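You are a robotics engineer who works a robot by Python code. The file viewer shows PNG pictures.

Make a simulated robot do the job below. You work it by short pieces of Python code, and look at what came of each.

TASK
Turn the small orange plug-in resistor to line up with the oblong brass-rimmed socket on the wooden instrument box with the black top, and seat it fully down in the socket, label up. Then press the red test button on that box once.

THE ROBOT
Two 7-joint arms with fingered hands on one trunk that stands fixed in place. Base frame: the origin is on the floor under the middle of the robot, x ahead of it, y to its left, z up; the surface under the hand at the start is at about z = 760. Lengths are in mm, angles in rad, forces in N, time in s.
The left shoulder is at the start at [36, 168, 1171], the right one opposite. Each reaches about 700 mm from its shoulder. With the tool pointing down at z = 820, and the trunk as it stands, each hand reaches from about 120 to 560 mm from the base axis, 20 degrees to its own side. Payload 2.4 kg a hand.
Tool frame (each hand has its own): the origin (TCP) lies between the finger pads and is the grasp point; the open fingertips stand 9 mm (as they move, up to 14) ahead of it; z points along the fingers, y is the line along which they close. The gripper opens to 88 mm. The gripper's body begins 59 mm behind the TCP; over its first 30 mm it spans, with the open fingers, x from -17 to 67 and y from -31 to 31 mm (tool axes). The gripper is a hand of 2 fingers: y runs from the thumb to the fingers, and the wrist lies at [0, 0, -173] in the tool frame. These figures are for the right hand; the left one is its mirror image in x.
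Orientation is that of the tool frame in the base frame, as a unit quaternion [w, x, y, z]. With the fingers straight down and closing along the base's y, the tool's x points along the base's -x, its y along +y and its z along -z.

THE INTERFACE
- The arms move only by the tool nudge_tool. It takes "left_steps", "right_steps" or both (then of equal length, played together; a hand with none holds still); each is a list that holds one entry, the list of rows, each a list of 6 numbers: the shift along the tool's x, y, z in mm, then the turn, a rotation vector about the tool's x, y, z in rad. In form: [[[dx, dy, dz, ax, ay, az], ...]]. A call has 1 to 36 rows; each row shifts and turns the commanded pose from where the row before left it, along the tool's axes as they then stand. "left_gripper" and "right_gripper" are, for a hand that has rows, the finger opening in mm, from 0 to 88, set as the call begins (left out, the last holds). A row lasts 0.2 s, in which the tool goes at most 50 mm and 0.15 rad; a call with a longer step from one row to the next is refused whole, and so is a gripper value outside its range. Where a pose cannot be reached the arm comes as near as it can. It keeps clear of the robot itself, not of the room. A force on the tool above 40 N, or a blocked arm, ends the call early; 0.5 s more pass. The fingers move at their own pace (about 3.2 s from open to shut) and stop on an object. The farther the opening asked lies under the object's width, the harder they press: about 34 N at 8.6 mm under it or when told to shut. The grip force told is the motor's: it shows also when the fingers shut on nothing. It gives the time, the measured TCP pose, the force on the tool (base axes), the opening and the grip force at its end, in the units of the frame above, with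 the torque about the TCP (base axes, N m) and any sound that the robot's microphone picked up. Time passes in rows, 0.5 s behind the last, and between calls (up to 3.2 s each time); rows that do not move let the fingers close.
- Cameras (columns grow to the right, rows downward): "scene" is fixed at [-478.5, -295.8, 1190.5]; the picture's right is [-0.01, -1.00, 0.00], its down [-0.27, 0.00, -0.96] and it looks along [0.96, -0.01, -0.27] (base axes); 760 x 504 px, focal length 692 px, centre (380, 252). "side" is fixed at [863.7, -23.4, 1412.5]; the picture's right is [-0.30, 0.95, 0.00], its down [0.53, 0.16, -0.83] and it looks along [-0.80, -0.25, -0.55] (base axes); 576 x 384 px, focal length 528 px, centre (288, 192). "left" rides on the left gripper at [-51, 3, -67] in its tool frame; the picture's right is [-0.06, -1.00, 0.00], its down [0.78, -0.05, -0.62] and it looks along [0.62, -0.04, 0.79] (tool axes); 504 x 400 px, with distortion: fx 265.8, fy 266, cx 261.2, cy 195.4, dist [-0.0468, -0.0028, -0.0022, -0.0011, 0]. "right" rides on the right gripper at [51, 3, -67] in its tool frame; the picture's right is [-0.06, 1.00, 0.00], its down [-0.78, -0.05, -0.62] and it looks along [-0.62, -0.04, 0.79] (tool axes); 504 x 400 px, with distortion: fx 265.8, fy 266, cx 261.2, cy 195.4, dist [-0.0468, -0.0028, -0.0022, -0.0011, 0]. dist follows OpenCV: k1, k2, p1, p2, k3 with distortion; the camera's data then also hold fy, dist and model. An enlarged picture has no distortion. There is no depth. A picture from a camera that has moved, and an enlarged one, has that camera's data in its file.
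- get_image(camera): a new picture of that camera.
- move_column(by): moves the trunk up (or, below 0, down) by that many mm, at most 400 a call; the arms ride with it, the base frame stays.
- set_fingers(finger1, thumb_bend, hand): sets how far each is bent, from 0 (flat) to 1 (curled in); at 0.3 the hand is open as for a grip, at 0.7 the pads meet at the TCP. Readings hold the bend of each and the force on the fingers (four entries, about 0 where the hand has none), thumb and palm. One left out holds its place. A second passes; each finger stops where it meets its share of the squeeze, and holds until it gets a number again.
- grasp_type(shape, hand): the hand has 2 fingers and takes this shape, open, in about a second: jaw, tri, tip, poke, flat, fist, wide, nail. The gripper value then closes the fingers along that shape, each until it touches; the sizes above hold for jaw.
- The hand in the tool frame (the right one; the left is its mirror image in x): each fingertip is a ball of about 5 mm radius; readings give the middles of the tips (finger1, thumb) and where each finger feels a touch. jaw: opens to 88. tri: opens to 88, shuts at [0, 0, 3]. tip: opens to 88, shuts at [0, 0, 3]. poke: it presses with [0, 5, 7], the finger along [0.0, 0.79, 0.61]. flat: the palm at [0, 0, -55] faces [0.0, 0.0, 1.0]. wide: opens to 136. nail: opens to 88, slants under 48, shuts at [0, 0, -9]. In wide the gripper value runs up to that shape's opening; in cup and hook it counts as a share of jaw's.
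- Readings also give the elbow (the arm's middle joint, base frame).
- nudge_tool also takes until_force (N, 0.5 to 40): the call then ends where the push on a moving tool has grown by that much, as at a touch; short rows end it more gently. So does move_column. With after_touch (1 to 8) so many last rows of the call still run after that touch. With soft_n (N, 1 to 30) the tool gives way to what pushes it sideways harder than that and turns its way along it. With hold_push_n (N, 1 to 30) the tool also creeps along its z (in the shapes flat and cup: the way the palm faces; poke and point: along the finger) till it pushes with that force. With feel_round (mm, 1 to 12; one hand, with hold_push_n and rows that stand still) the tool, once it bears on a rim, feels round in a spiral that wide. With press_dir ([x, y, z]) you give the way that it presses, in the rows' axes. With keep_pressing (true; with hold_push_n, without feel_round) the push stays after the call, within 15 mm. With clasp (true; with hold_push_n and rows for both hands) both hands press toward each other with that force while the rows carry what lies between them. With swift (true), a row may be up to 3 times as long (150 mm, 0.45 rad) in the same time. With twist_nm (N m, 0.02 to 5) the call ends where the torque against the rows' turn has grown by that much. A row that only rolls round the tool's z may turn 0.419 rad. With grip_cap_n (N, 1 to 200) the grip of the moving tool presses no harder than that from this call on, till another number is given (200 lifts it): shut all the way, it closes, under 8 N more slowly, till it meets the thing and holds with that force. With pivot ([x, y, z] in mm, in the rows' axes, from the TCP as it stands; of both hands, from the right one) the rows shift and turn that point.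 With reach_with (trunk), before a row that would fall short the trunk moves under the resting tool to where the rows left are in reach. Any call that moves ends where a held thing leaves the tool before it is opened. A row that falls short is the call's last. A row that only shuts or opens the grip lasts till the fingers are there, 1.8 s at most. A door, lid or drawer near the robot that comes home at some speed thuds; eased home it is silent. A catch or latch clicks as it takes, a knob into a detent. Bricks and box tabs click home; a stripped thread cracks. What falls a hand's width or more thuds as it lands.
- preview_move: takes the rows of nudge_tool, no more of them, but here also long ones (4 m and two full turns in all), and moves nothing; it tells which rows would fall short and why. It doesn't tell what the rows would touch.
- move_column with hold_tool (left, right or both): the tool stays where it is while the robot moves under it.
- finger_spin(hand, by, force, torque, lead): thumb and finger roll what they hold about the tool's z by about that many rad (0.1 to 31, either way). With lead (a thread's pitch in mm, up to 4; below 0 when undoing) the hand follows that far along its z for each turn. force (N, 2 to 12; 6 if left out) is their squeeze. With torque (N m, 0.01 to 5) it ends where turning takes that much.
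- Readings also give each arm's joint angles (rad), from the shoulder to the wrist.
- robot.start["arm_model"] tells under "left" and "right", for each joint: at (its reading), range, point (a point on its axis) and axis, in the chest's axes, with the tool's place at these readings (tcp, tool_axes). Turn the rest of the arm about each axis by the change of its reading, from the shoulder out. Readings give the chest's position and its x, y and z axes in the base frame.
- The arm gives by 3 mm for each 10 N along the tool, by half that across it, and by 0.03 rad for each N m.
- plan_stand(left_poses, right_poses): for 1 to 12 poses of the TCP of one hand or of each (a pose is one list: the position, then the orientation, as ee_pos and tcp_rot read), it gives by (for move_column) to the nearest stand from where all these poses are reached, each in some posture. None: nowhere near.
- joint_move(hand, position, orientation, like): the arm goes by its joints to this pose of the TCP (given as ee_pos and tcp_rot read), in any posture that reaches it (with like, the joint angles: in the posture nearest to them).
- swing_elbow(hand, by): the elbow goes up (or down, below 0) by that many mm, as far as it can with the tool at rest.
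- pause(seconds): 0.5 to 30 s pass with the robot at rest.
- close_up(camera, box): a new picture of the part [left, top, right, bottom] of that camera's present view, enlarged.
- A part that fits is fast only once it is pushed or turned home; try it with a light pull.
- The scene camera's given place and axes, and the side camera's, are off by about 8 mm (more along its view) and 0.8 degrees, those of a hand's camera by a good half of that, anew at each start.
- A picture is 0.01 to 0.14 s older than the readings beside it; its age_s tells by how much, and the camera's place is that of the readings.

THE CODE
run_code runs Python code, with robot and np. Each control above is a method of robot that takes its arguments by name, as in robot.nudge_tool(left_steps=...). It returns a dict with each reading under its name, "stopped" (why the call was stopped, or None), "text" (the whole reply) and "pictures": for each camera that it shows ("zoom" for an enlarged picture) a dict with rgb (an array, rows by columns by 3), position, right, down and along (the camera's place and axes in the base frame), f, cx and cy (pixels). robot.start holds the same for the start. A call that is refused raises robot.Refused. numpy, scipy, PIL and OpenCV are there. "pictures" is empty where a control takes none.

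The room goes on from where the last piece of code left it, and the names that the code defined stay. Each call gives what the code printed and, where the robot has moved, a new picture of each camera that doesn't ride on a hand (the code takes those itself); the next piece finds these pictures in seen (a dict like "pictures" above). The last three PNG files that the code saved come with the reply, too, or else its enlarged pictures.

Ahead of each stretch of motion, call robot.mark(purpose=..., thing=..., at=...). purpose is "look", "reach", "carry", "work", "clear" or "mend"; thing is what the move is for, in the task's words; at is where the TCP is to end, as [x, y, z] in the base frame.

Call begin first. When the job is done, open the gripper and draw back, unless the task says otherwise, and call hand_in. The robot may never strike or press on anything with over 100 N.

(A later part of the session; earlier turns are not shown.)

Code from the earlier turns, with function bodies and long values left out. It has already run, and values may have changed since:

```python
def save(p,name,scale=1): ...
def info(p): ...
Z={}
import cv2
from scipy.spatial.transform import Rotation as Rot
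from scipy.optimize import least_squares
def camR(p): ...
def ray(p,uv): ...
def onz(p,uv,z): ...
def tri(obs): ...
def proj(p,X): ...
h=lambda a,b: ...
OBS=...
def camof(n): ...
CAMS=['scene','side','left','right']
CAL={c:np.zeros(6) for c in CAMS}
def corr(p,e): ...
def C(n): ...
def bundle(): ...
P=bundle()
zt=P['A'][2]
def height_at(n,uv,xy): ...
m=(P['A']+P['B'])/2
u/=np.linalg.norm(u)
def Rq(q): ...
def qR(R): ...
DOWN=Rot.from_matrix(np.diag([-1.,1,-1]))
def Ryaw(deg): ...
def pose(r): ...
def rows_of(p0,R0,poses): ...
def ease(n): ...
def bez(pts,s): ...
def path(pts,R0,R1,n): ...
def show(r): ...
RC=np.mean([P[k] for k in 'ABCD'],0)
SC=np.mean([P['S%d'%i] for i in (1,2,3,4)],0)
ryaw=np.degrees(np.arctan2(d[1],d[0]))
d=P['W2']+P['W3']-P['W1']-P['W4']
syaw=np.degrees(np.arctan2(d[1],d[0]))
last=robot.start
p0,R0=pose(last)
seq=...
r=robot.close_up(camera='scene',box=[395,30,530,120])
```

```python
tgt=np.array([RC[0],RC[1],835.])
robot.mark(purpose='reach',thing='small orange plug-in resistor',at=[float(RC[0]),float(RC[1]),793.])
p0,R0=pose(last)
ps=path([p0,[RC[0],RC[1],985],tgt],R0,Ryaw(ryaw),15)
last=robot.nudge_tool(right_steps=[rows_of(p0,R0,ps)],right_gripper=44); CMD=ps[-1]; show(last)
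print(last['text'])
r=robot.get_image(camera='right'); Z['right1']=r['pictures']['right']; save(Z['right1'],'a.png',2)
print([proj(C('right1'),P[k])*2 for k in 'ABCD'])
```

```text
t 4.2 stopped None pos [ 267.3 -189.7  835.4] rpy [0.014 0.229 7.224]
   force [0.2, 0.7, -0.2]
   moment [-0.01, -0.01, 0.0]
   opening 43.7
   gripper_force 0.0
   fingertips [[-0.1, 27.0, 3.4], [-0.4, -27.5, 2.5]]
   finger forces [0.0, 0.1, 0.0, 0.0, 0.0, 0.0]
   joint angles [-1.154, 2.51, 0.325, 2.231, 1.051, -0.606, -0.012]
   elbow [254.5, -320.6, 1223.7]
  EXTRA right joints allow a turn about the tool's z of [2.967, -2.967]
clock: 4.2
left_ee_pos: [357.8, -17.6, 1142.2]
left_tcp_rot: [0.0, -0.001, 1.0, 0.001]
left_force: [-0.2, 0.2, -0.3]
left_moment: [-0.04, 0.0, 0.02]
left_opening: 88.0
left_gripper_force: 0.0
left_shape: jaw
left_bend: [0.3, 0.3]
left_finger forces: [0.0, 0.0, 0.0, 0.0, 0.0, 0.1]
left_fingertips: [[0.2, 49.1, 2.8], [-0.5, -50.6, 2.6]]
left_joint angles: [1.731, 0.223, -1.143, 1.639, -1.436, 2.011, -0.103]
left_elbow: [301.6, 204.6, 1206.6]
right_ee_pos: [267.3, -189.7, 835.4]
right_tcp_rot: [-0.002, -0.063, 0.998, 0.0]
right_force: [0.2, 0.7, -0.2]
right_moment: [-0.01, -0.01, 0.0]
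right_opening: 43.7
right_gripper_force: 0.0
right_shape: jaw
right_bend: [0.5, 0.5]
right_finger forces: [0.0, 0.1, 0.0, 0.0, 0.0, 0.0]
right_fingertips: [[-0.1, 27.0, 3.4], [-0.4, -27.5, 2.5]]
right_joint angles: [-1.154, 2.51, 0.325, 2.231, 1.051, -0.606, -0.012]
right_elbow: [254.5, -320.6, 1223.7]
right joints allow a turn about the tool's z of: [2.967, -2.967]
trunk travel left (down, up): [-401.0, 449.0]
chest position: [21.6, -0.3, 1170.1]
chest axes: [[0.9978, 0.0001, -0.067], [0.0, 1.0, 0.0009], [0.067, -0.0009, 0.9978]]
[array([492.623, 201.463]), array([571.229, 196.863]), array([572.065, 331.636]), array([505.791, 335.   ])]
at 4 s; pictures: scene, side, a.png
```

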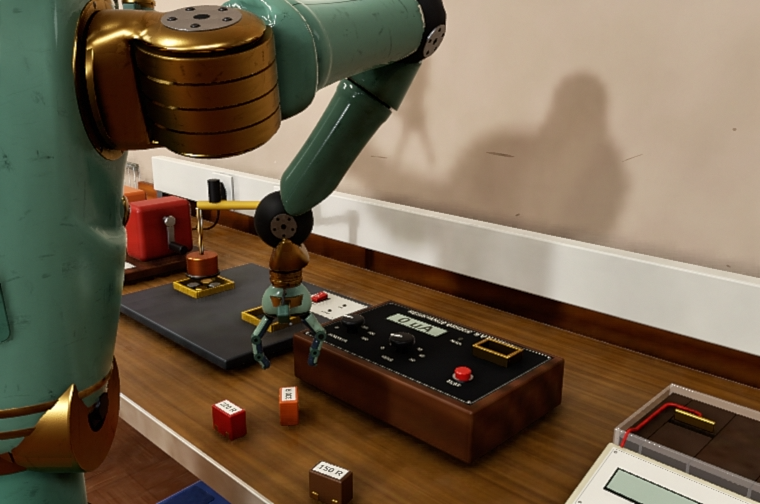

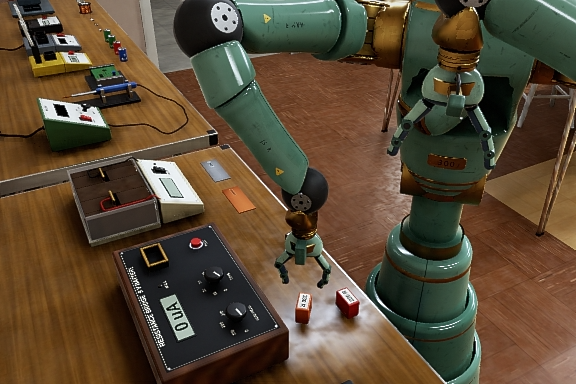

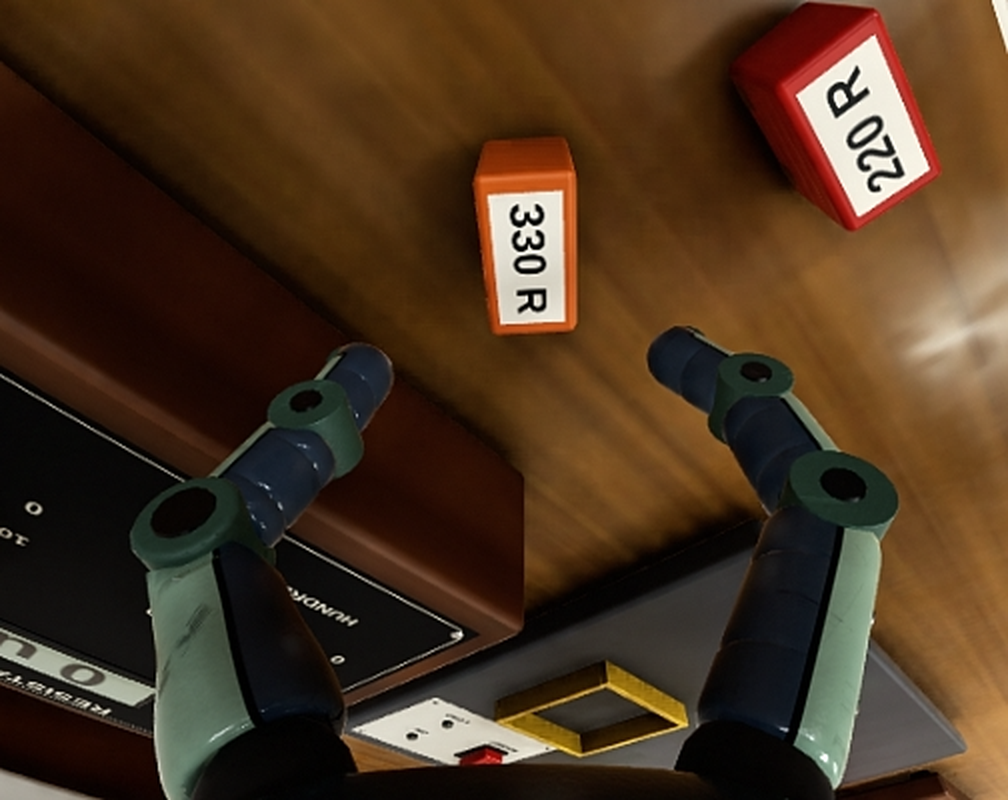

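```python
from scipy.ndimage import map_coordinates
def label_corners(p,guess):
    im=np.asarray(p['rgb']).astype(float)[:,:,2]
    g=np.array(guess,float)
    for it,wd in enumerate([14,5,4]):
        lines=[]; cen=g.mean(0)
        for i in range(4):
            a,b=g[i],g[(i+1)%4]; t=(b-a)/np.linalg.norm(b-a); n=np.array([-t[1],t[0]])
            if np.dot(n,a-cen)<0:n=-n
            pts=[]
            for s in np.linspace(.1,.9,25):
                q=a+(b-a)*s; o=np.arange(-wd,wd+.01,.25); xy=q+o[:,None]*n
                v=map_coordinates(im,[xy[:,1],xy[:,0]],order=1,mode='nearest'); gr=-np.gradient(v); gr=np.convolve(gr,np.ones(5)/5,'same')
                j=gr.argmax(); sl=slice(max(j-5,0),j+6); w=np.clip(gr[sl],0,None)+1e-9; pts.append(q+n*(o[sl]@w)/w.sum())
            vx,vy,x0,y0=cv2.fitLine(np.array(pts,np.float32),cv2.DIST_HUBER,0,.01,.01).ravel()
            lines.append(np.cross([x0,y0,1],[x0+vx*100,y0+vy*100,1]))
        g=np.array([(lambda c:c[:2]/c[2])(np.cross(lines[i-1],lines[i])) for i in range(4)])
    return g+0.5
r=robot.close_up(camera='right',box=[160,55,365,218]); Z['r1z']=r['pictures']['zoom']; save(Z['r1z'],'a.png',2); R1read=last
g=[proj(Z['r1z'],onz(Z['right1'],h(*uv),795)) for uv in [(488,193),(563,190),(565,321),(501,324)]]
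lc=label_corners(Z['r1z'],g); print(lc*2)
for uv in lc: print(onz(C('r1z'),uv,795.5),onz(C('r1z'),uv,792))
p,R=pose(last)
for t in last['right_fingertips']: print(proj(C('r1z'),p+R.apply(t))*2)
r=robot.close_up(camera='scene',box=[220,325,370,430]); Z['sc1']=r['pictures']['zoom']; save(Z['sc1'],'b.png',2)
r=robot.close_up(camera='side',box=[250,250,360,330]); Z['sd1']=r['pictures']['zoom']; save(Z['sd1'],'c.png',2)
for n in ['sc1','sd1']:
  for t in last['right_fingertips']: print(n,proj(C(n),p+R.apply(t))*2)
print(robot.preview_move(right_steps=[[[0,0,15,0,0,0]]*3])['text'])
```

```text
[[412.649 213.14 ]
 [593.68  202.048]
 [598.065 516.806]
 [444.201 524.577]]
[ 252.793 -198.247  795.5  ] [ 253.936 -198.407  792.   ]
[ 250.954 -183.253  795.5  ] [ 252.037 -182.925  792.   ]
[ 280.971 -179.535  795.5  ] [ 283.032 -179.086  792.   ]
[ 282.785 -194.523  795.5  ] [ 284.905 -194.562  792.   ]
[905.184 591.777]
[106.462 644.656]
sc1 [484.612 409.963]
sc1 [930.755 378.172]
sd1 [720.312 340.65 ]
sd1 [392.64 296.41]
right hand would fall short: row 1, 2, 3 (row 1: joint 1, 2 at its end (1 is at the shoulder); short by 11.0 mm and 0.0 rad; another posture of the arm reaches the last pose; with reach_with the robot looks for a place from which the rows are in reach)
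right fingertips at the last pose, as now bent (base frame): [[263.0, -160.0, 788.0], [270.0, -215.0, 788.0]]
at 4 s; pictures: scene, side, a.png, b.png, c.png
```

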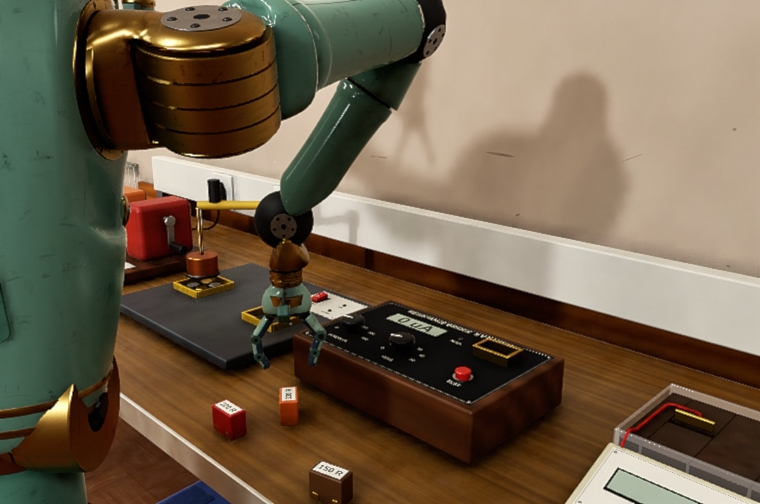

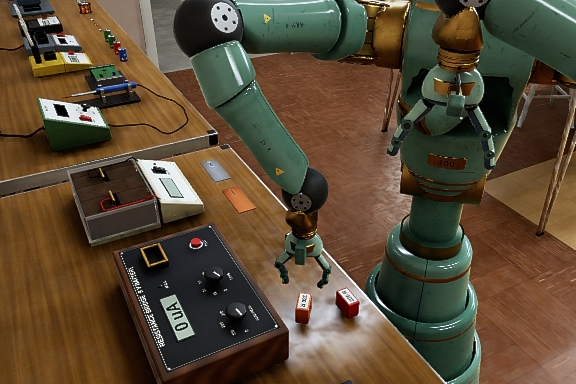

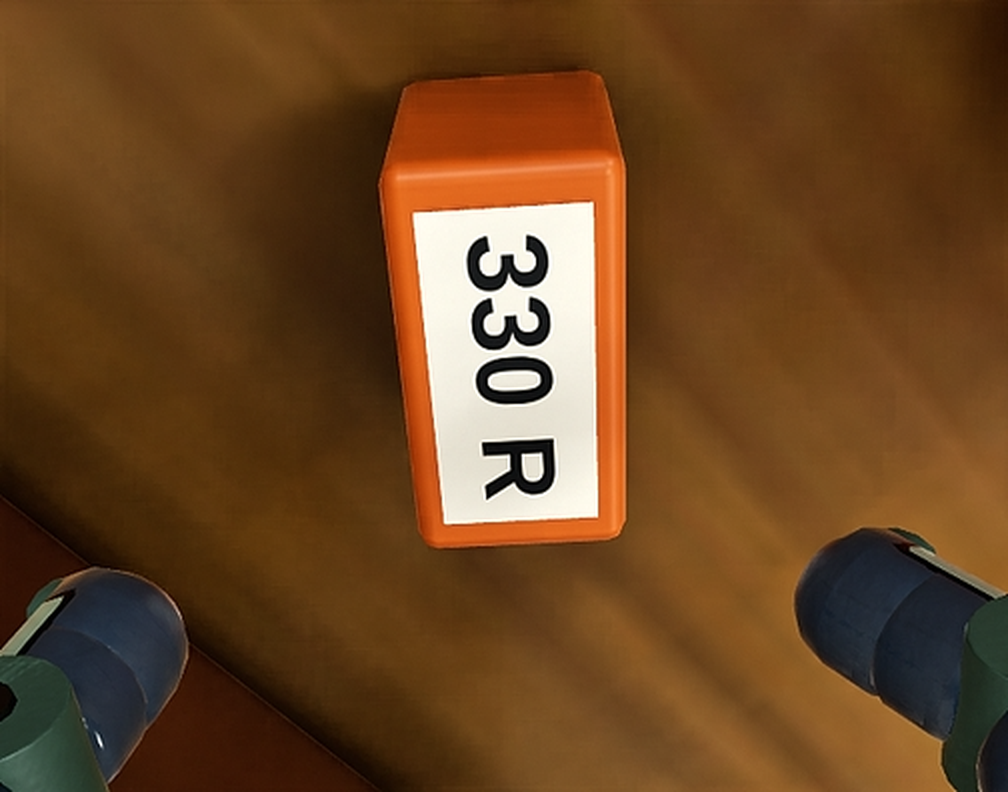

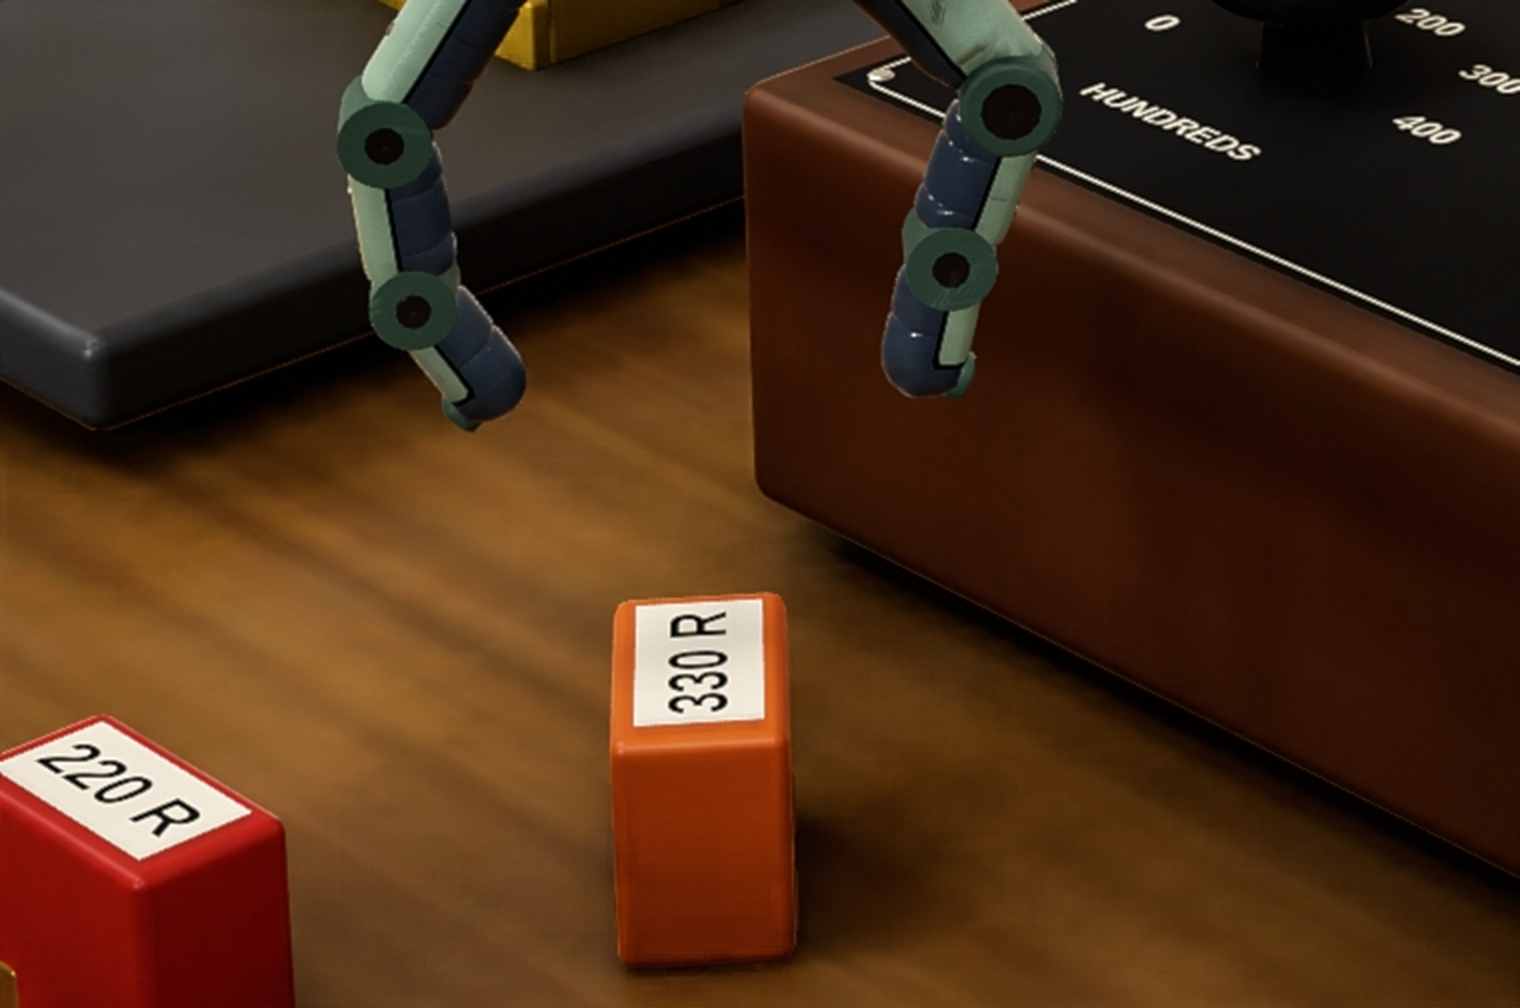

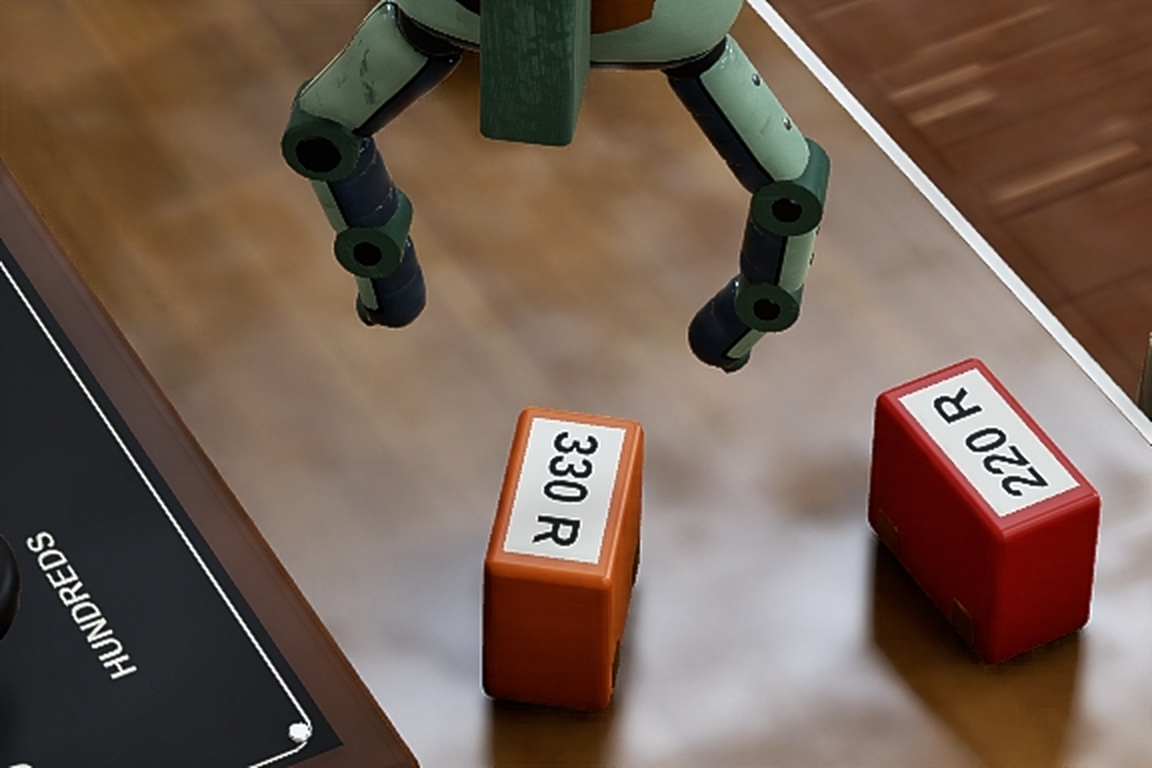

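```python
for k,uv in zip('ABCD',lc): OBS[k].append(('r1z',tuple(uv)))
OBS['W2'].append(('right1',h(457,635)))
P=bundle()
for k in P: print(k,P[k])
RC=np.mean([P[k] for k in 'ABCD'],0); SC=np.mean([P['S%d'%i] for i in (1,2,3,4)],0); print(RC,SC)
AM=robot.start['arm_model']['right']
def fk(q,chest,cax):
    R=np.eye(3);t=np.zeros(3)
    for i in range(7):
        Ri=Rot.from_rotvec(np.array(AM['axis'][i])*(q[i]-AM['at'][i])).as_matrix(); pt=np.array(AM['point'][i])
        t=t+R@(pt-Ri@pt); R=R@Ri
    A=np.array(cax).T
    return chest+A@(R@AM['tcp']+t),Rot.from_matrix(A@R@np.array(AM['tool_axes']).T)
q0=np.array(last['right_joint angles']); ch=np.array(last['chest position']); ca=last['chest axes']
print(fk(q0,ch,ca)[0])
from scipy.optimize import minimize
rg=np.array(AM['range'])
def margin(p,R,dz,q0=q0):
    def eq(x):
        pp,RR=fk(x[:7],ch+[0,0,dz],ca); return np.r_[(pp-p)/100,(RR*R.inv()).as_rotvec()]
    s=minimize(lambda x:-x[7]+0.01*np.sum((x[:7]-q0)**2),np.r_[q0,0],constraints=[{'type':'eq','fun':eq},{'type':'ineq','fun':lambda x:np.r_[x[:7]-rg[:,0]-x[7],rg[:,1]-x[:7]-x[7],x[1]-1.6]}],method='SLSQP')
    return s.x
for dz in (0,-45,-80,-120,-160):
    print(dz)
    for p,R in [([RC[0],RC[1],835],Ryaw(ryaw)),([RC[0],RC[1],787],Ryaw(ryaw)),([RC[0],RC[1],900],Ryaw(ryaw)),([SC[0],SC[1],852],Ryaw(syaw)),([234,-390,840],Ryaw(syaw))]: print('  ',margin(np.array(p),R,dz))
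```

```text
scene [ 1.509  3.785 -7.834 -0.003 -0.005 -0.004]
side [-4.21   1.834 -2.718  0.001 -0.003 -0.002]
left [-0.62  -0.179  0.144 -0.     0.002  0.001]
right [ 1.064  1.825 -0.909 -0.003 -0.011 -0.006]
cost 16.831094033281694 164
A [ 254.484 -198.901  791.638]
B [ 252.546 -183.069  791.581]
C [ 284.261 -179.169  791.585]
D [ 286.223 -194.92   791.579]
S1 [ 261.52  -449.728  843.083]
S2 [ 297.62  -413.033  843.277]
S3 [ 321.372 -436.619  843.097]
S4 [ 285.344 -473.104  843.274]
Btn [ 234.585 -393.974  840.106]
W1 [ 178.155 -394.199  830.091]
W2 [ 367.336 -203.107  830.019]
W3 [ 480.857 -315.148  830.134]
W4 [ 291.681 -506.414  830.089]
D1 [ 354.156 -372.466  831.219]
D2 [ 417.239 -308.472  831.077]
D3 [ 434.441 -324.999  831.147]
D4 [ 371.467 -389.32   831.172]
Led [ 344.031 -404.068  831.305]
[ 269.379 -189.015  791.596] [ 291.464 -443.121  843.183]
[ 264.716 -186.363  835.972]
0
   [-1.136  2.55   0.286  2.212  1.053 -0.553  0.004  0.016]
   [-1.294  2.707  0.217  2.073  0.812 -0.422  0.298 -0.142]
   [-0.893  2.404  0.332  2.352  1.334 -0.707 -0.26   0.161]
   [-0.764  1.916 -0.035  1.6   -1.243  0.7    0.804  0.388]
   [-0.598  2.009 -0.371  1.959 -1.581  0.458  1.25   0.554]
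-45
   [-0.99   2.403  0.355  2.315  1.248 -0.703 -0.209  0.162]
   [-1.146  2.56   0.282  2.204  1.039 -0.544  0.02   0.006]
   [-0.698  2.358  0.334  2.411  1.544 -0.788 -0.409  0.102]
   [-0.243  1.733 -0.227  1.681 -1.455  1.024  0.865  0.832]
   [-0.338  2.102 -0.545  2.05  -1.423  0.501  1.128  0.464]
-80
   [-0.811  2.428  0.299  2.375  1.408 -0.688 -0.298  0.138]
   [-1.032  2.445  0.334  2.288  1.194 -0.657 -0.153  0.12 ]
   [-0.593  2.256  0.415  2.432  1.681 -0.947 -0.507  0.081]
   [ 0.032  1.775 -0.411  1.723 -1.416  1.108  0.857  0.79 ]
   [-0.144  2.152 -0.631  2.1   -1.321  0.589  1.038  0.413]
-120
   [-0.666  2.328  0.355  2.419  1.585 -0.832 -0.441  0.094]
   [-0.854  2.416  0.315  2.363  1.367 -0.698 -0.276  0.15 ]
   [-0.504  2.161  0.533  2.43   1.822 -1.131 -0.577  0.084]
   [ 0.374  1.759 -0.572  1.749  1.709 -1.289 -2.284  0.718]
   [ 0.077  2.187 -0.689  2.135 -1.243  0.738  0.968  0.379]
-160
   [-0.556  2.216  0.457  2.435  1.735 -1.018 -0.537  0.078]
   [-0.691  2.352  0.338  2.413  1.553 -0.797 -0.415  0.101]
   [-0.445  2.104  0.663  2.398  1.953 -1.293 -0.621  0.115]
   [  0.828   1.705  -0.8     1.752  14.227  -1.522 -14.843 -11.841]
   [ 0.288  2.197 -0.707  2.145  1.947 -0.928 -2.211  0.368]
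at 4 s; pictures: none, as the robot has not moved
```

```python
robot.mark(purpose='reach',thing='small orange plug-in resistor',at=[268.0,-189.3,787.4])
last=robot.move_column(by=-48); show(last); print(last['chest position'])
r=robot.close_up(camera='right',box=[160,90,365,253]); Z['r2z']=r['pictures']['zoom']; save(Z['r2z'],'a.png',2)
lc2=label_corners(Z['r2z'],[proj(C('r2z'),P[k]) for k in 'ABCD']); print(lc2*2,[proj(C('r2z'),P[k])*2 for k in 'ABCD'])
r=robot.close_up(camera='scene',box=[230,355,350,440]); Z['sc2']=r['pictures']['zoom']; save(Z['sc2'],'b.png',1.5)
r=robot.close_up(camera='side',box=[255,265,355,332]); Z['sd2']=r['pictures']['zoom']; save(Z['sd2'],'c.png',2)
```

```text
t 5.3 stopped None pos [ 265.9 -187.3  787.5] rpy [0.007 0.114 7.11 ]
   force [0.5, -0.8, -0.2]
   moment [-0.02, 0.01, 0.02]
   opening 43.7
   gripper_force 0.0
   fingertips [[-0.1, 27.0, 3.4], [-0.4, -27.5, 2.5]]
   finger forces [0.0, 0.0, 0.1, 0.0, 0.0, 0.1]
   joint angles [-1.117, 2.552, 0.29, 2.251, 0.998, -0.576, 0.07]
   elbow [265.3, -316.1, 1179.7]
[25.5, -1.6, 1124.2]
[[335.52  306.812]
 [606.831 292.685]
 [610.401 678.25 ]
 [395.62  686.596]] [array([311.064, 306.368]), array([582.788, 292.443]), array([591.464, 678.811]), array([377.403, 686.721])]
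at 5 s; pictures: scene, side, a.png, b.png, c.png
```

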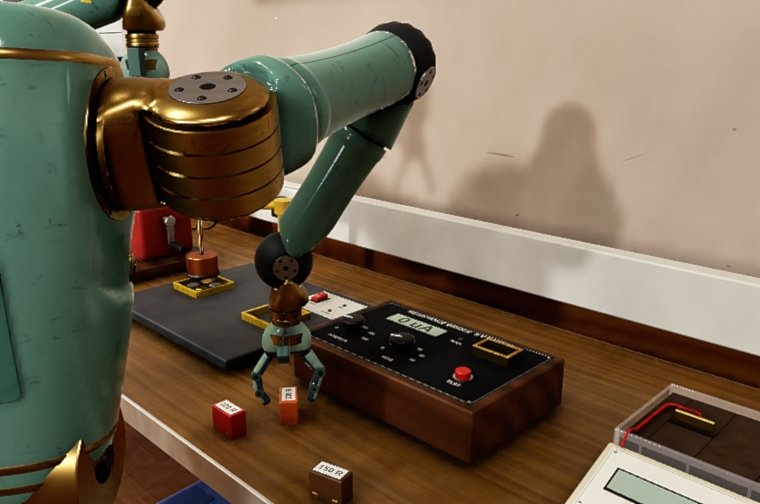

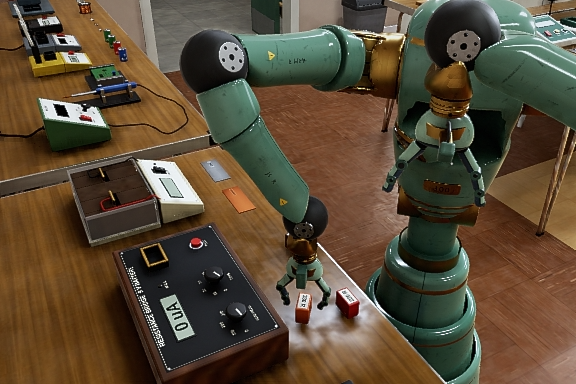

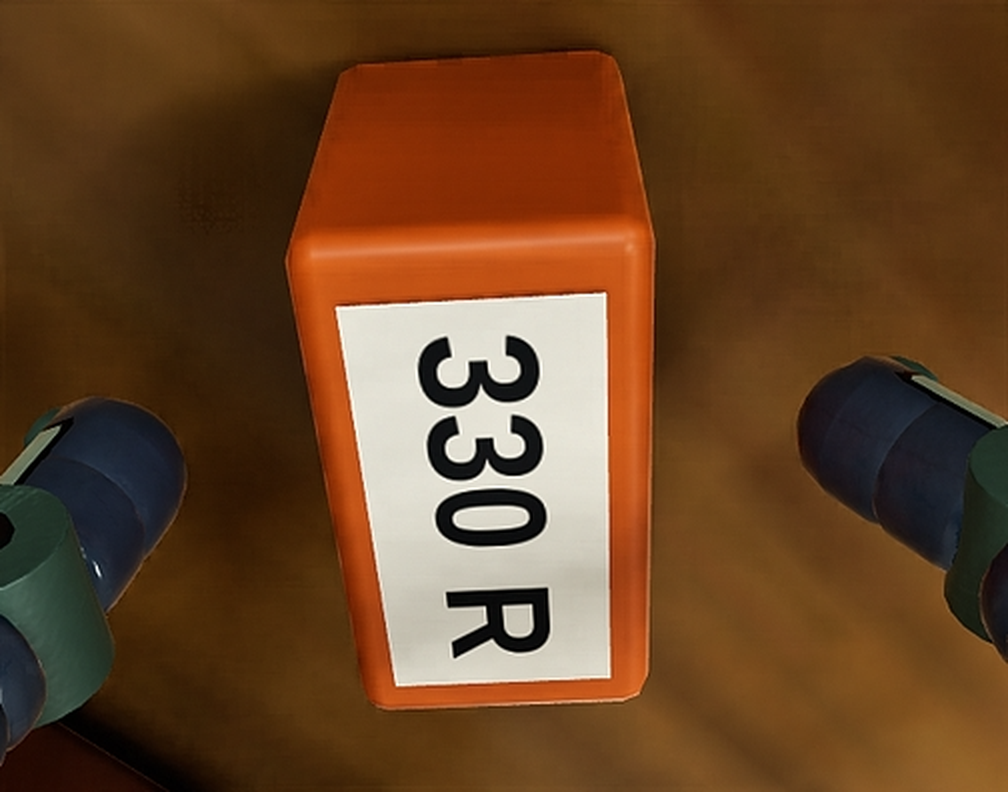

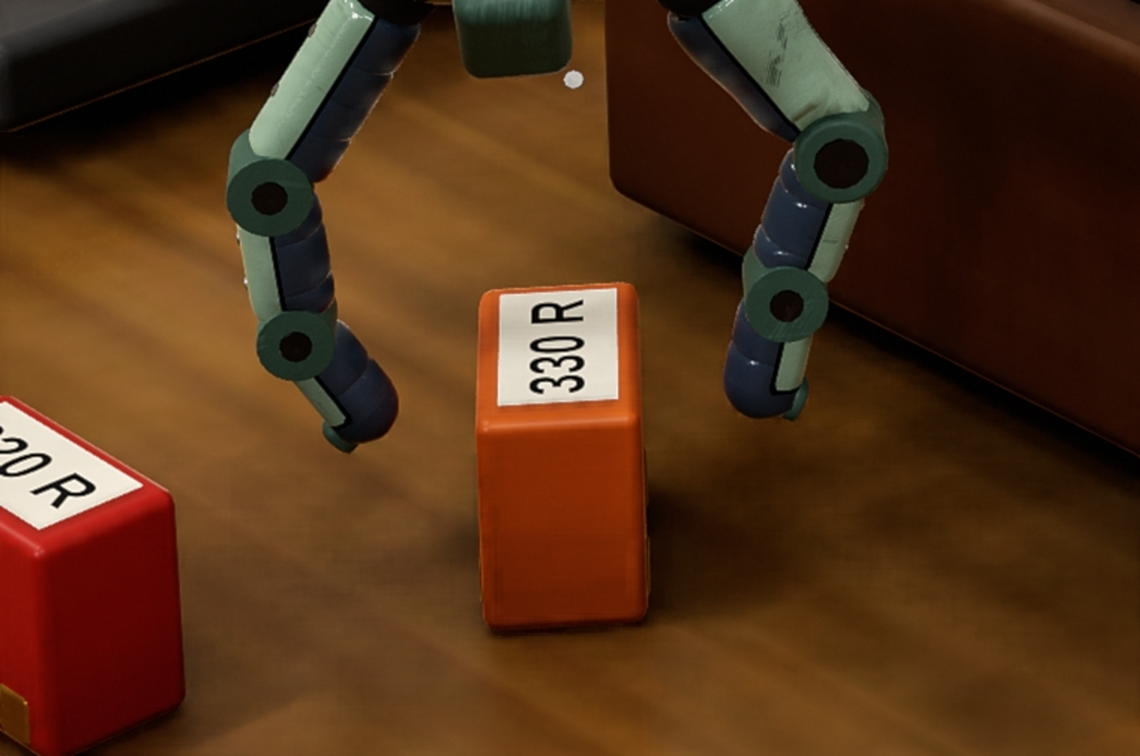

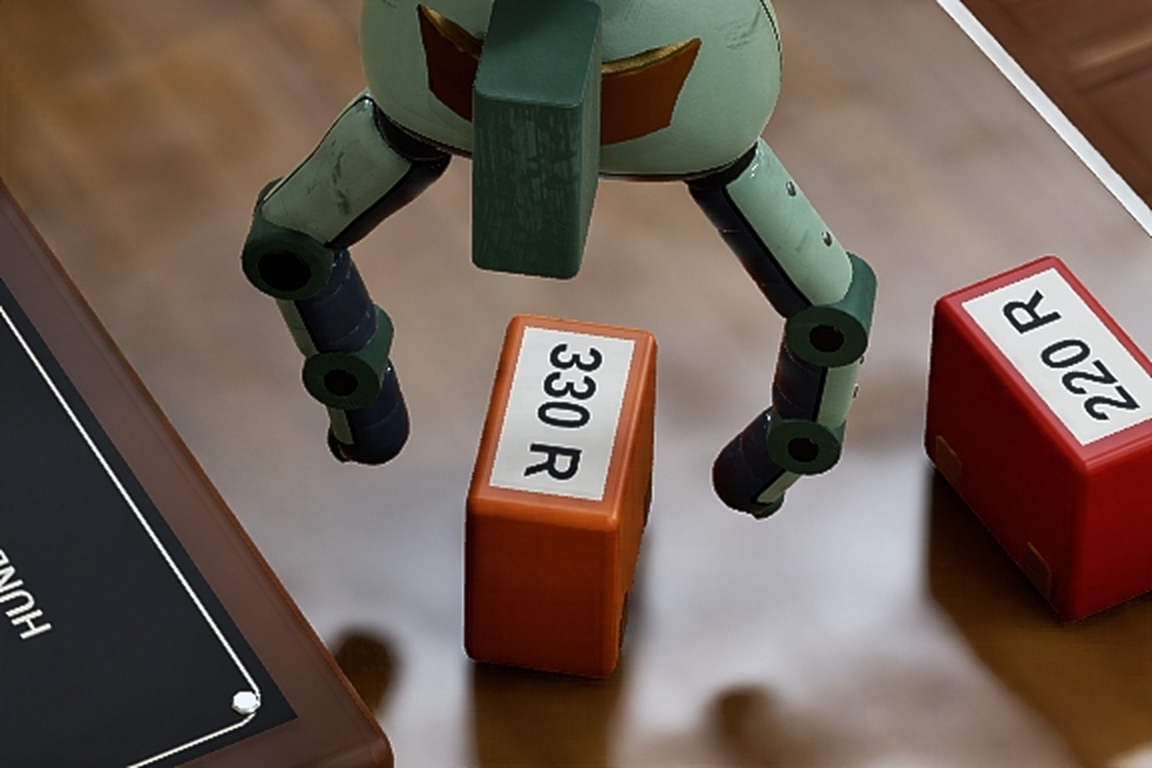

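```python
R2read=last
robot.mark(purpose='reach',thing='small orange plug-in resistor',at=[268.7,-187.5,787.3])
last=robot.nudge_tool(right_steps=[[[-1.4,-.3,.1,0,0,0]]*2+[[0,0,0,0,0,0]]*5],right_gripper=0,grip_cap_n=25); show(last)
r=robot.close_up(camera='right',box=[160,90,365,253]); Z['r3z']=r['pictures']['zoom']; save(Z['r3z'],'a.png',2); R3read=last
r=robot.close_up(camera='scene',box=[230,355,350,440]); Z['sc3']=r['pictures']['zoom']; save(Z['sc3'],'b.png',1.5)
r=robot.close_up(camera='side',box=[255,265,355,332]); Z['sd3']=r['pictures']['zoom']; save(Z['sd3'],'c.png',2)
```

```text
t 7.2 stopped None pos [ 269.2 -186.4  787.4] rpy [0.136 0.336 7.225]
   force [-1.0, -0.3, 0.0]
   moment [0.03, -0.04, -0.01]
   opening 18.8
   gripper_force 25.0
   fingertips [[0.3, 15.3, 2.8], [-0.1, -12.4, 2.7]]
   finger forces [24.6, 0.0, 0.0, 0.0, 24.6, 0.1]
   joint angles [-1.134, 2.513, 0.325, 2.239, 1.03, -0.607, 0.01]
   elbow [262.1, -322.6, 1172.3]
  EXTRA left_mean force [-0.13, 0.1, 0.15]
  EXTRA right_mean force [-0.12, -0.03, -0.02]
  EXTRA right_touch [[-0.2, 13.1, 2.8], [-0.1, -8.8, 1.5]]
  EXTRA right joints allow a turn about the tool's z of [2.967, -2.967]
at 7 s; pictures: scene, side, a.png, b.png, c.png
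```

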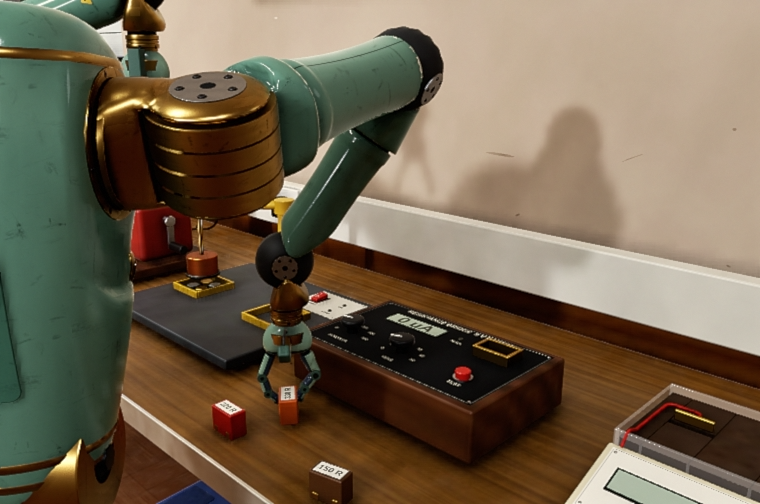

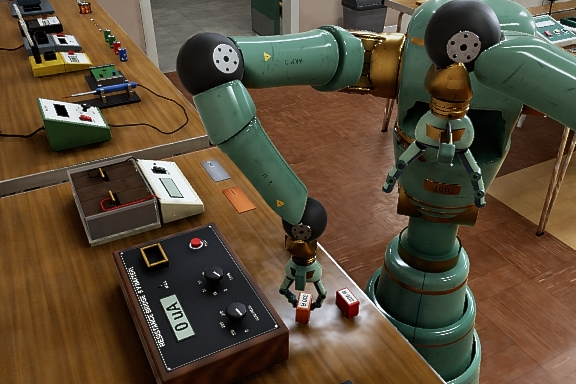

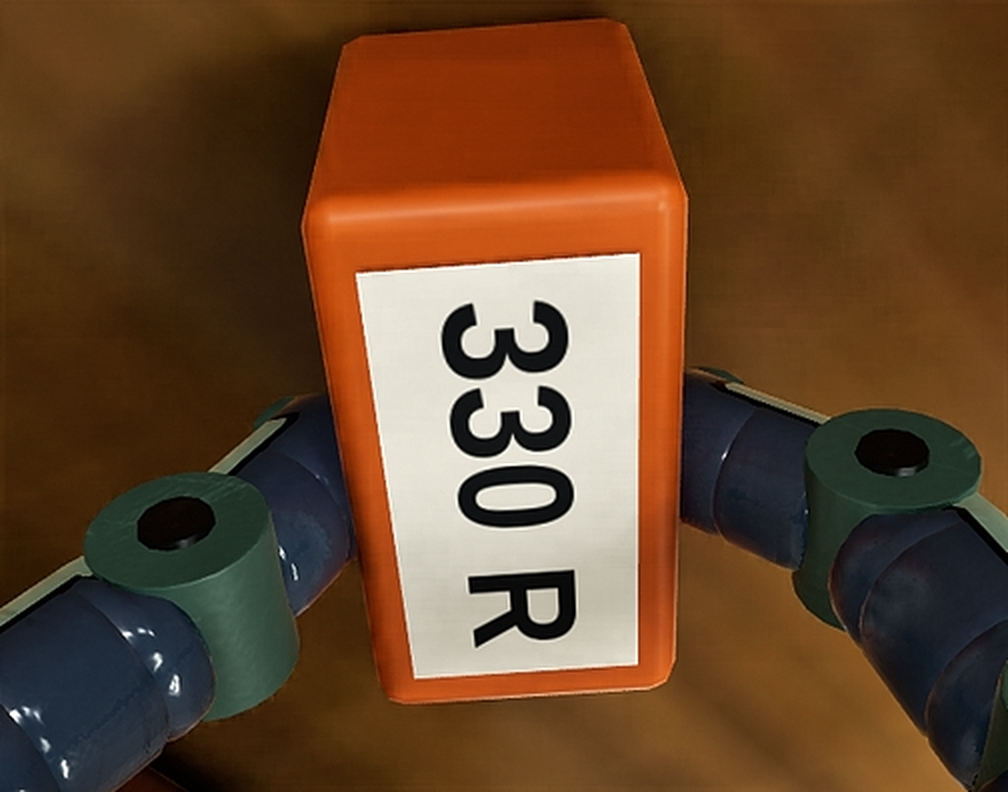

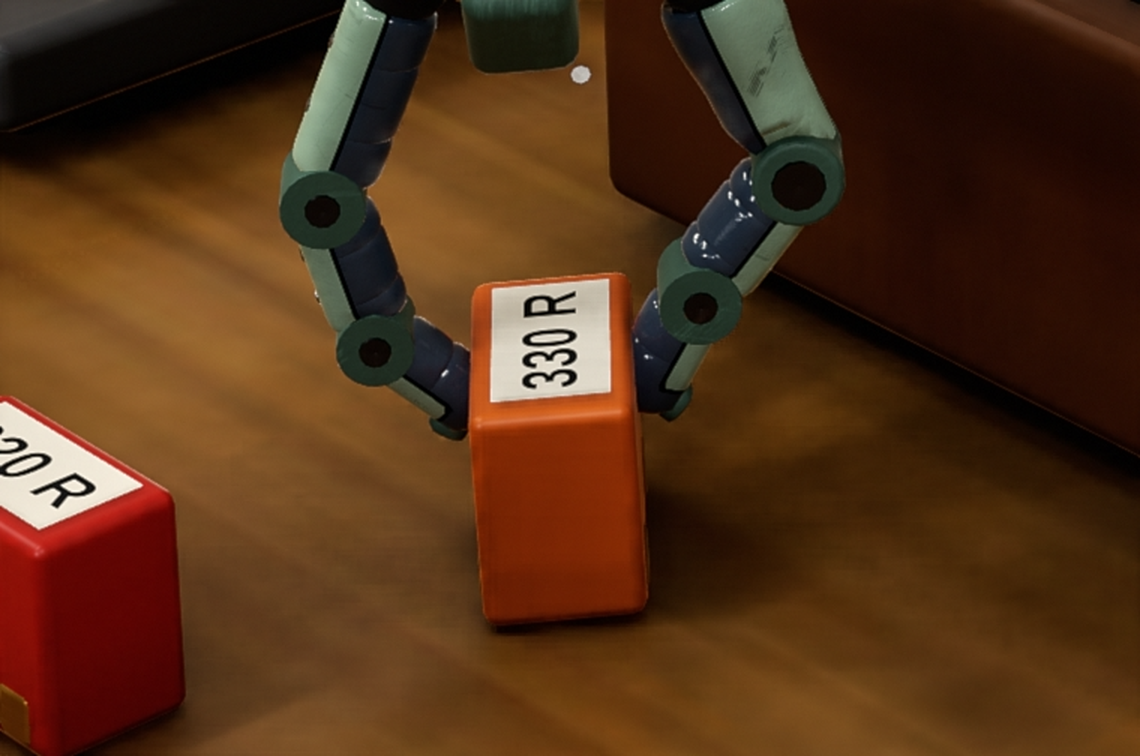

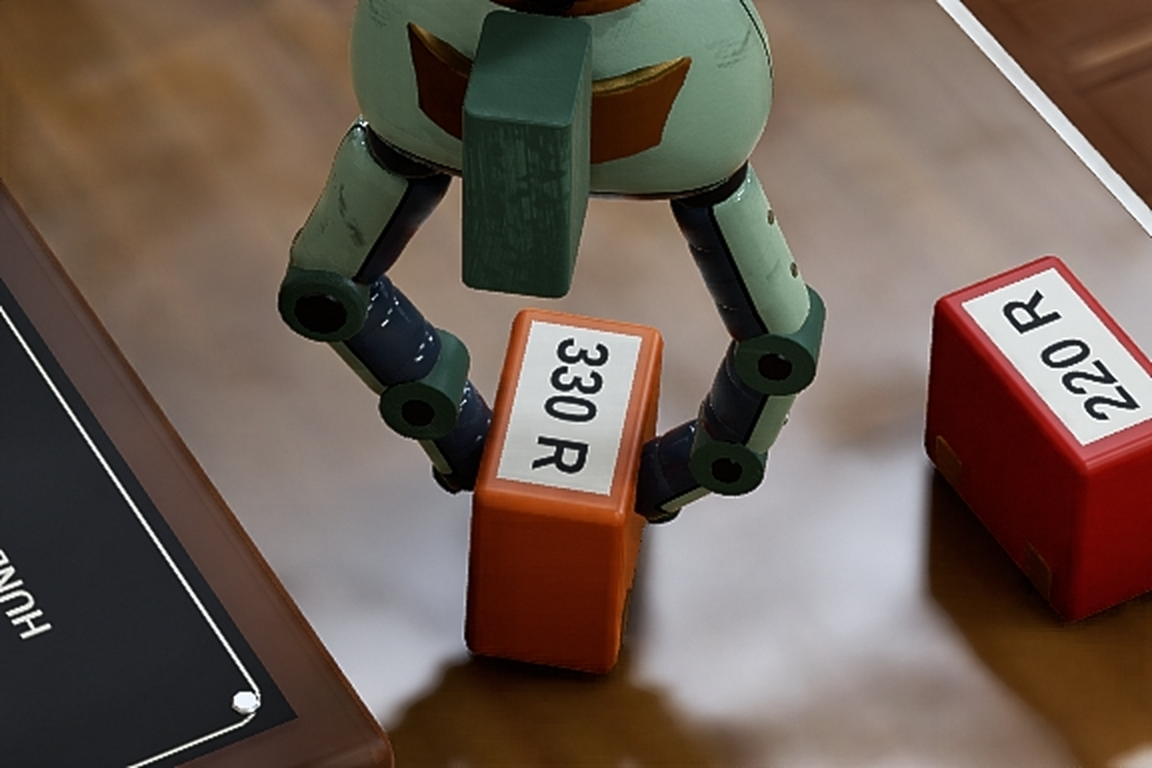

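```python
LAB=np.array([[16,-8,0],[16,8,0],[-16,8,0],[-16,-8,0]],float) # A B C D in tool-like axes
def pnp(p,uv,model,t0,R0):
    f=lambda x:np.concatenate([proj(p,x[:3]+(R0*Rot.from_rotvec(x[3:])).apply(m))-u for m,u in zip(model,uv)])
    s=least_squares(f,np.r_[t0,0,0,0],x_scale='jac'); return s.x[:3],R0*Rot.from_rotvec(s.x[3:]),np.abs(s.fun).max()
def inhand(n,uv,rd):
    p,R=pose(rd); t,Ro,e=pnp(C(n),uv,LAB,p,R)
    print(n,'label',t,(Ro*DOWN.inv()).as_euler('xyz',degrees=True),'tool',R.inv().apply(t-p),np.degrees((R.inv()*Ro).as_rotvec()),'err',e)
    return R.inv().apply(t-p),R.inv()*Ro
lc3=label_corners(Z['r3z'],np.array([(357,273),(639,254),(638,664),(415,678)])/2)
inhand('r1z',lc,R1read);inhand('r2z',lc2,R2read);To,Ro=inhand('r3z',lc3,R3read)
for n,n2,g1,g2 in [('sc2','sd2',[(619,399),(498,406),(499,294),(617,288)],[(526,327),(635,341),(602,501),(490,485)]),('sc3','sd3',[(611,393),(490,403),(492,289),(609,279)],[(532,321),(642,336),(609,495),(497,479)])]:
    a=label_corners(Z[n],np.array(g1)/1.5); b=label_corners(Z[n2],np.array(g2)/2)
    X=np.array([tri([(C(n),u),(C(n2),v)])[0] for u,v in zip(a,b)]); Rr=Rot.align_vectors(X-X.mean(0),LAB)[0]
    print(X.mean(0),(Rr*DOWN.inv()).as_euler('xyz',degrees=True))
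print('knob',tri([(C('sc_box'),h(619,268)),(C('sd_box'),h(569,273)),(C('r_box'),h(594,251))]))
def tool_for(labelpos,yaw):
    R=Ryaw(yaw)*Ro.inv(); return np.array(labelpos)-R.apply(To),R
p0,R0=pose(last)
p1,R1=tool_for([SC[0],SC[1],843.2+32+20],syaw); print(p1)
ps=path([p0,p0+[0,0,110],p0+[0,-20,175],p1+[0,10,55],p1],R0,R1,18)
for p,R in ps: print(p)
print(robot.preview_move(right_steps=[rows_of(p0,R0,ps)])['text'])
```

```text
r1z label [ 269.645 -189.013  790.98 ] [-0.339 -0.113  6.996] tool [-2.591  0.376 44.41 ] [ 0.353 -0.342  0.229] err 0.028667627915353933
r2z label [ 269.539 -187.612  791.249] [-0.215 -0.107  7.024] tool [-3.565 -0.76  -3.756] [ 0.222 -0.221  0.087] err 0.06943930773689999
r3z label [ 269.29  -187.231  791.948] [-2.137 -0.885  7.188] tool [ 0.042 -0.825 -4.55 ] [ 2.273 -1.22   0.058] err 0.08978193491407183
[ 269.376 -188.993  791.508] [ 0.049 -0.116  7.095]
[ 269.051 -188.041  792.656] [-1.793 -0.857  7.21 ]
knob (array([ 308.48 , -326.789,  850.761]), array([0.028, 0.054, 0.038]))
[ 290.711 -442.453  890.687]
[ 269.2   -186.41   791.302]
[ 269.203 -186.57   802.166]
[ 269.233 -187.343  818.454]
[ 269.357 -189.653  838.353]
[ 269.696 -194.893  859.901]
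[ 270.408 -204.687  881.129]
[ 271.643 -220.445  900.226]
[ 273.488 -242.845  915.706]
[ 275.922 -271.417  926.552]
[ 278.795 -304.395  932.308]
[ 281.842 -338.927  933.106]
[ 284.743 -371.626  929.618]
[ 287.192 -399.351  922.945]
[ 288.985 -419.999  914.463]
[ 290.071 -433.045  905.654]
[ 290.566 -439.624  897.954]
[ 290.701 -441.995  892.63 ]
[ 290.711 -442.453  890.687]
every row is in reach
right fingertips at the last pose, as now bent (base frame): [[279.0, -432.0, 890.0], [299.0, -451.0, 890.0]]
at 7 s; pictures: scene, side
```

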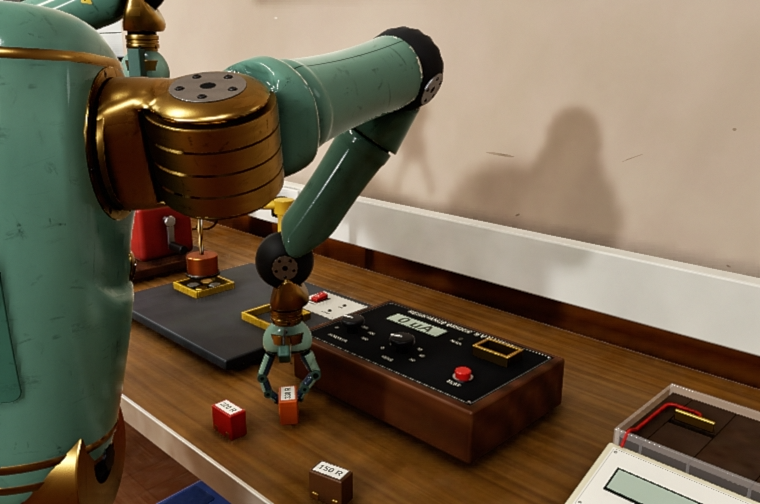

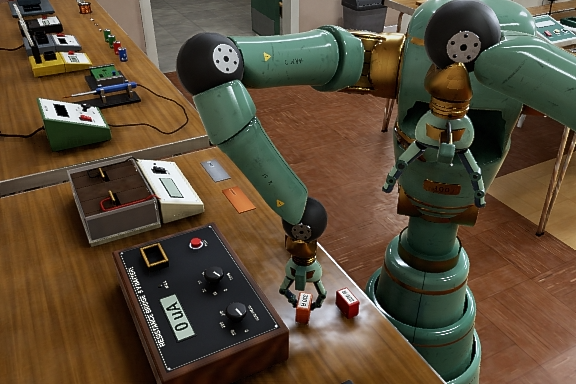

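```python
robot.mark(purpose='carry',thing='small orange plug-in resistor',at=[float(v) for v in p1])
last=robot.nudge_tool(right_steps=[rows_of(p0,R0,ps)]); show(last); R4read=last
r=robot.close_up(camera='right',box=[120,30,405,256]); Z['r4z']=r['pictures']['zoom']; save(Z['r4z'],'a.png',2)
r=robot.close_up(camera='scene',box=[435,285,560,375]); Z['sc4']=r['pictures']['zoom']; save(Z['sc4'],'b.png',1.5)
r=robot.close_up(camera='side',box=[95,205,205,278]); Z['sd4']=r['pictures']['zoom']; save(Z['sd4'],'c.png',2)
```

```text
t 11.8 stopped None pos [ 292.7 -444.5  892.5] rpy [ 1.93   1.061 45.09 ]
   force [0.1, -0.6, 0.2]
   moment [-0.01, -0.01, 0.0]
   opening 18.6
   gripper_force 24.8
   fingertips [[0.1, 13.9, 3.2], [-0.1, -12.4, 2.7]]
   finger forces [24.1, 0.0, 0.0, 0.0, 24.1, 0.1]
   joint angles [0.066, 1.805, -0.424, 1.737, 1.765, -1.138, -2.292]
   elbow [67.2, -432.3, 1175.6]
  EXTRA right_touch [[-0.2, 11.8, 3.5], [-0.1, -10.0, 1.7]]
  EXTRA right joints allow a turn about the tool's z of [5.934, -0.698]
at 12 s; pictures: scene, side, a.png, b.png, c.png
```

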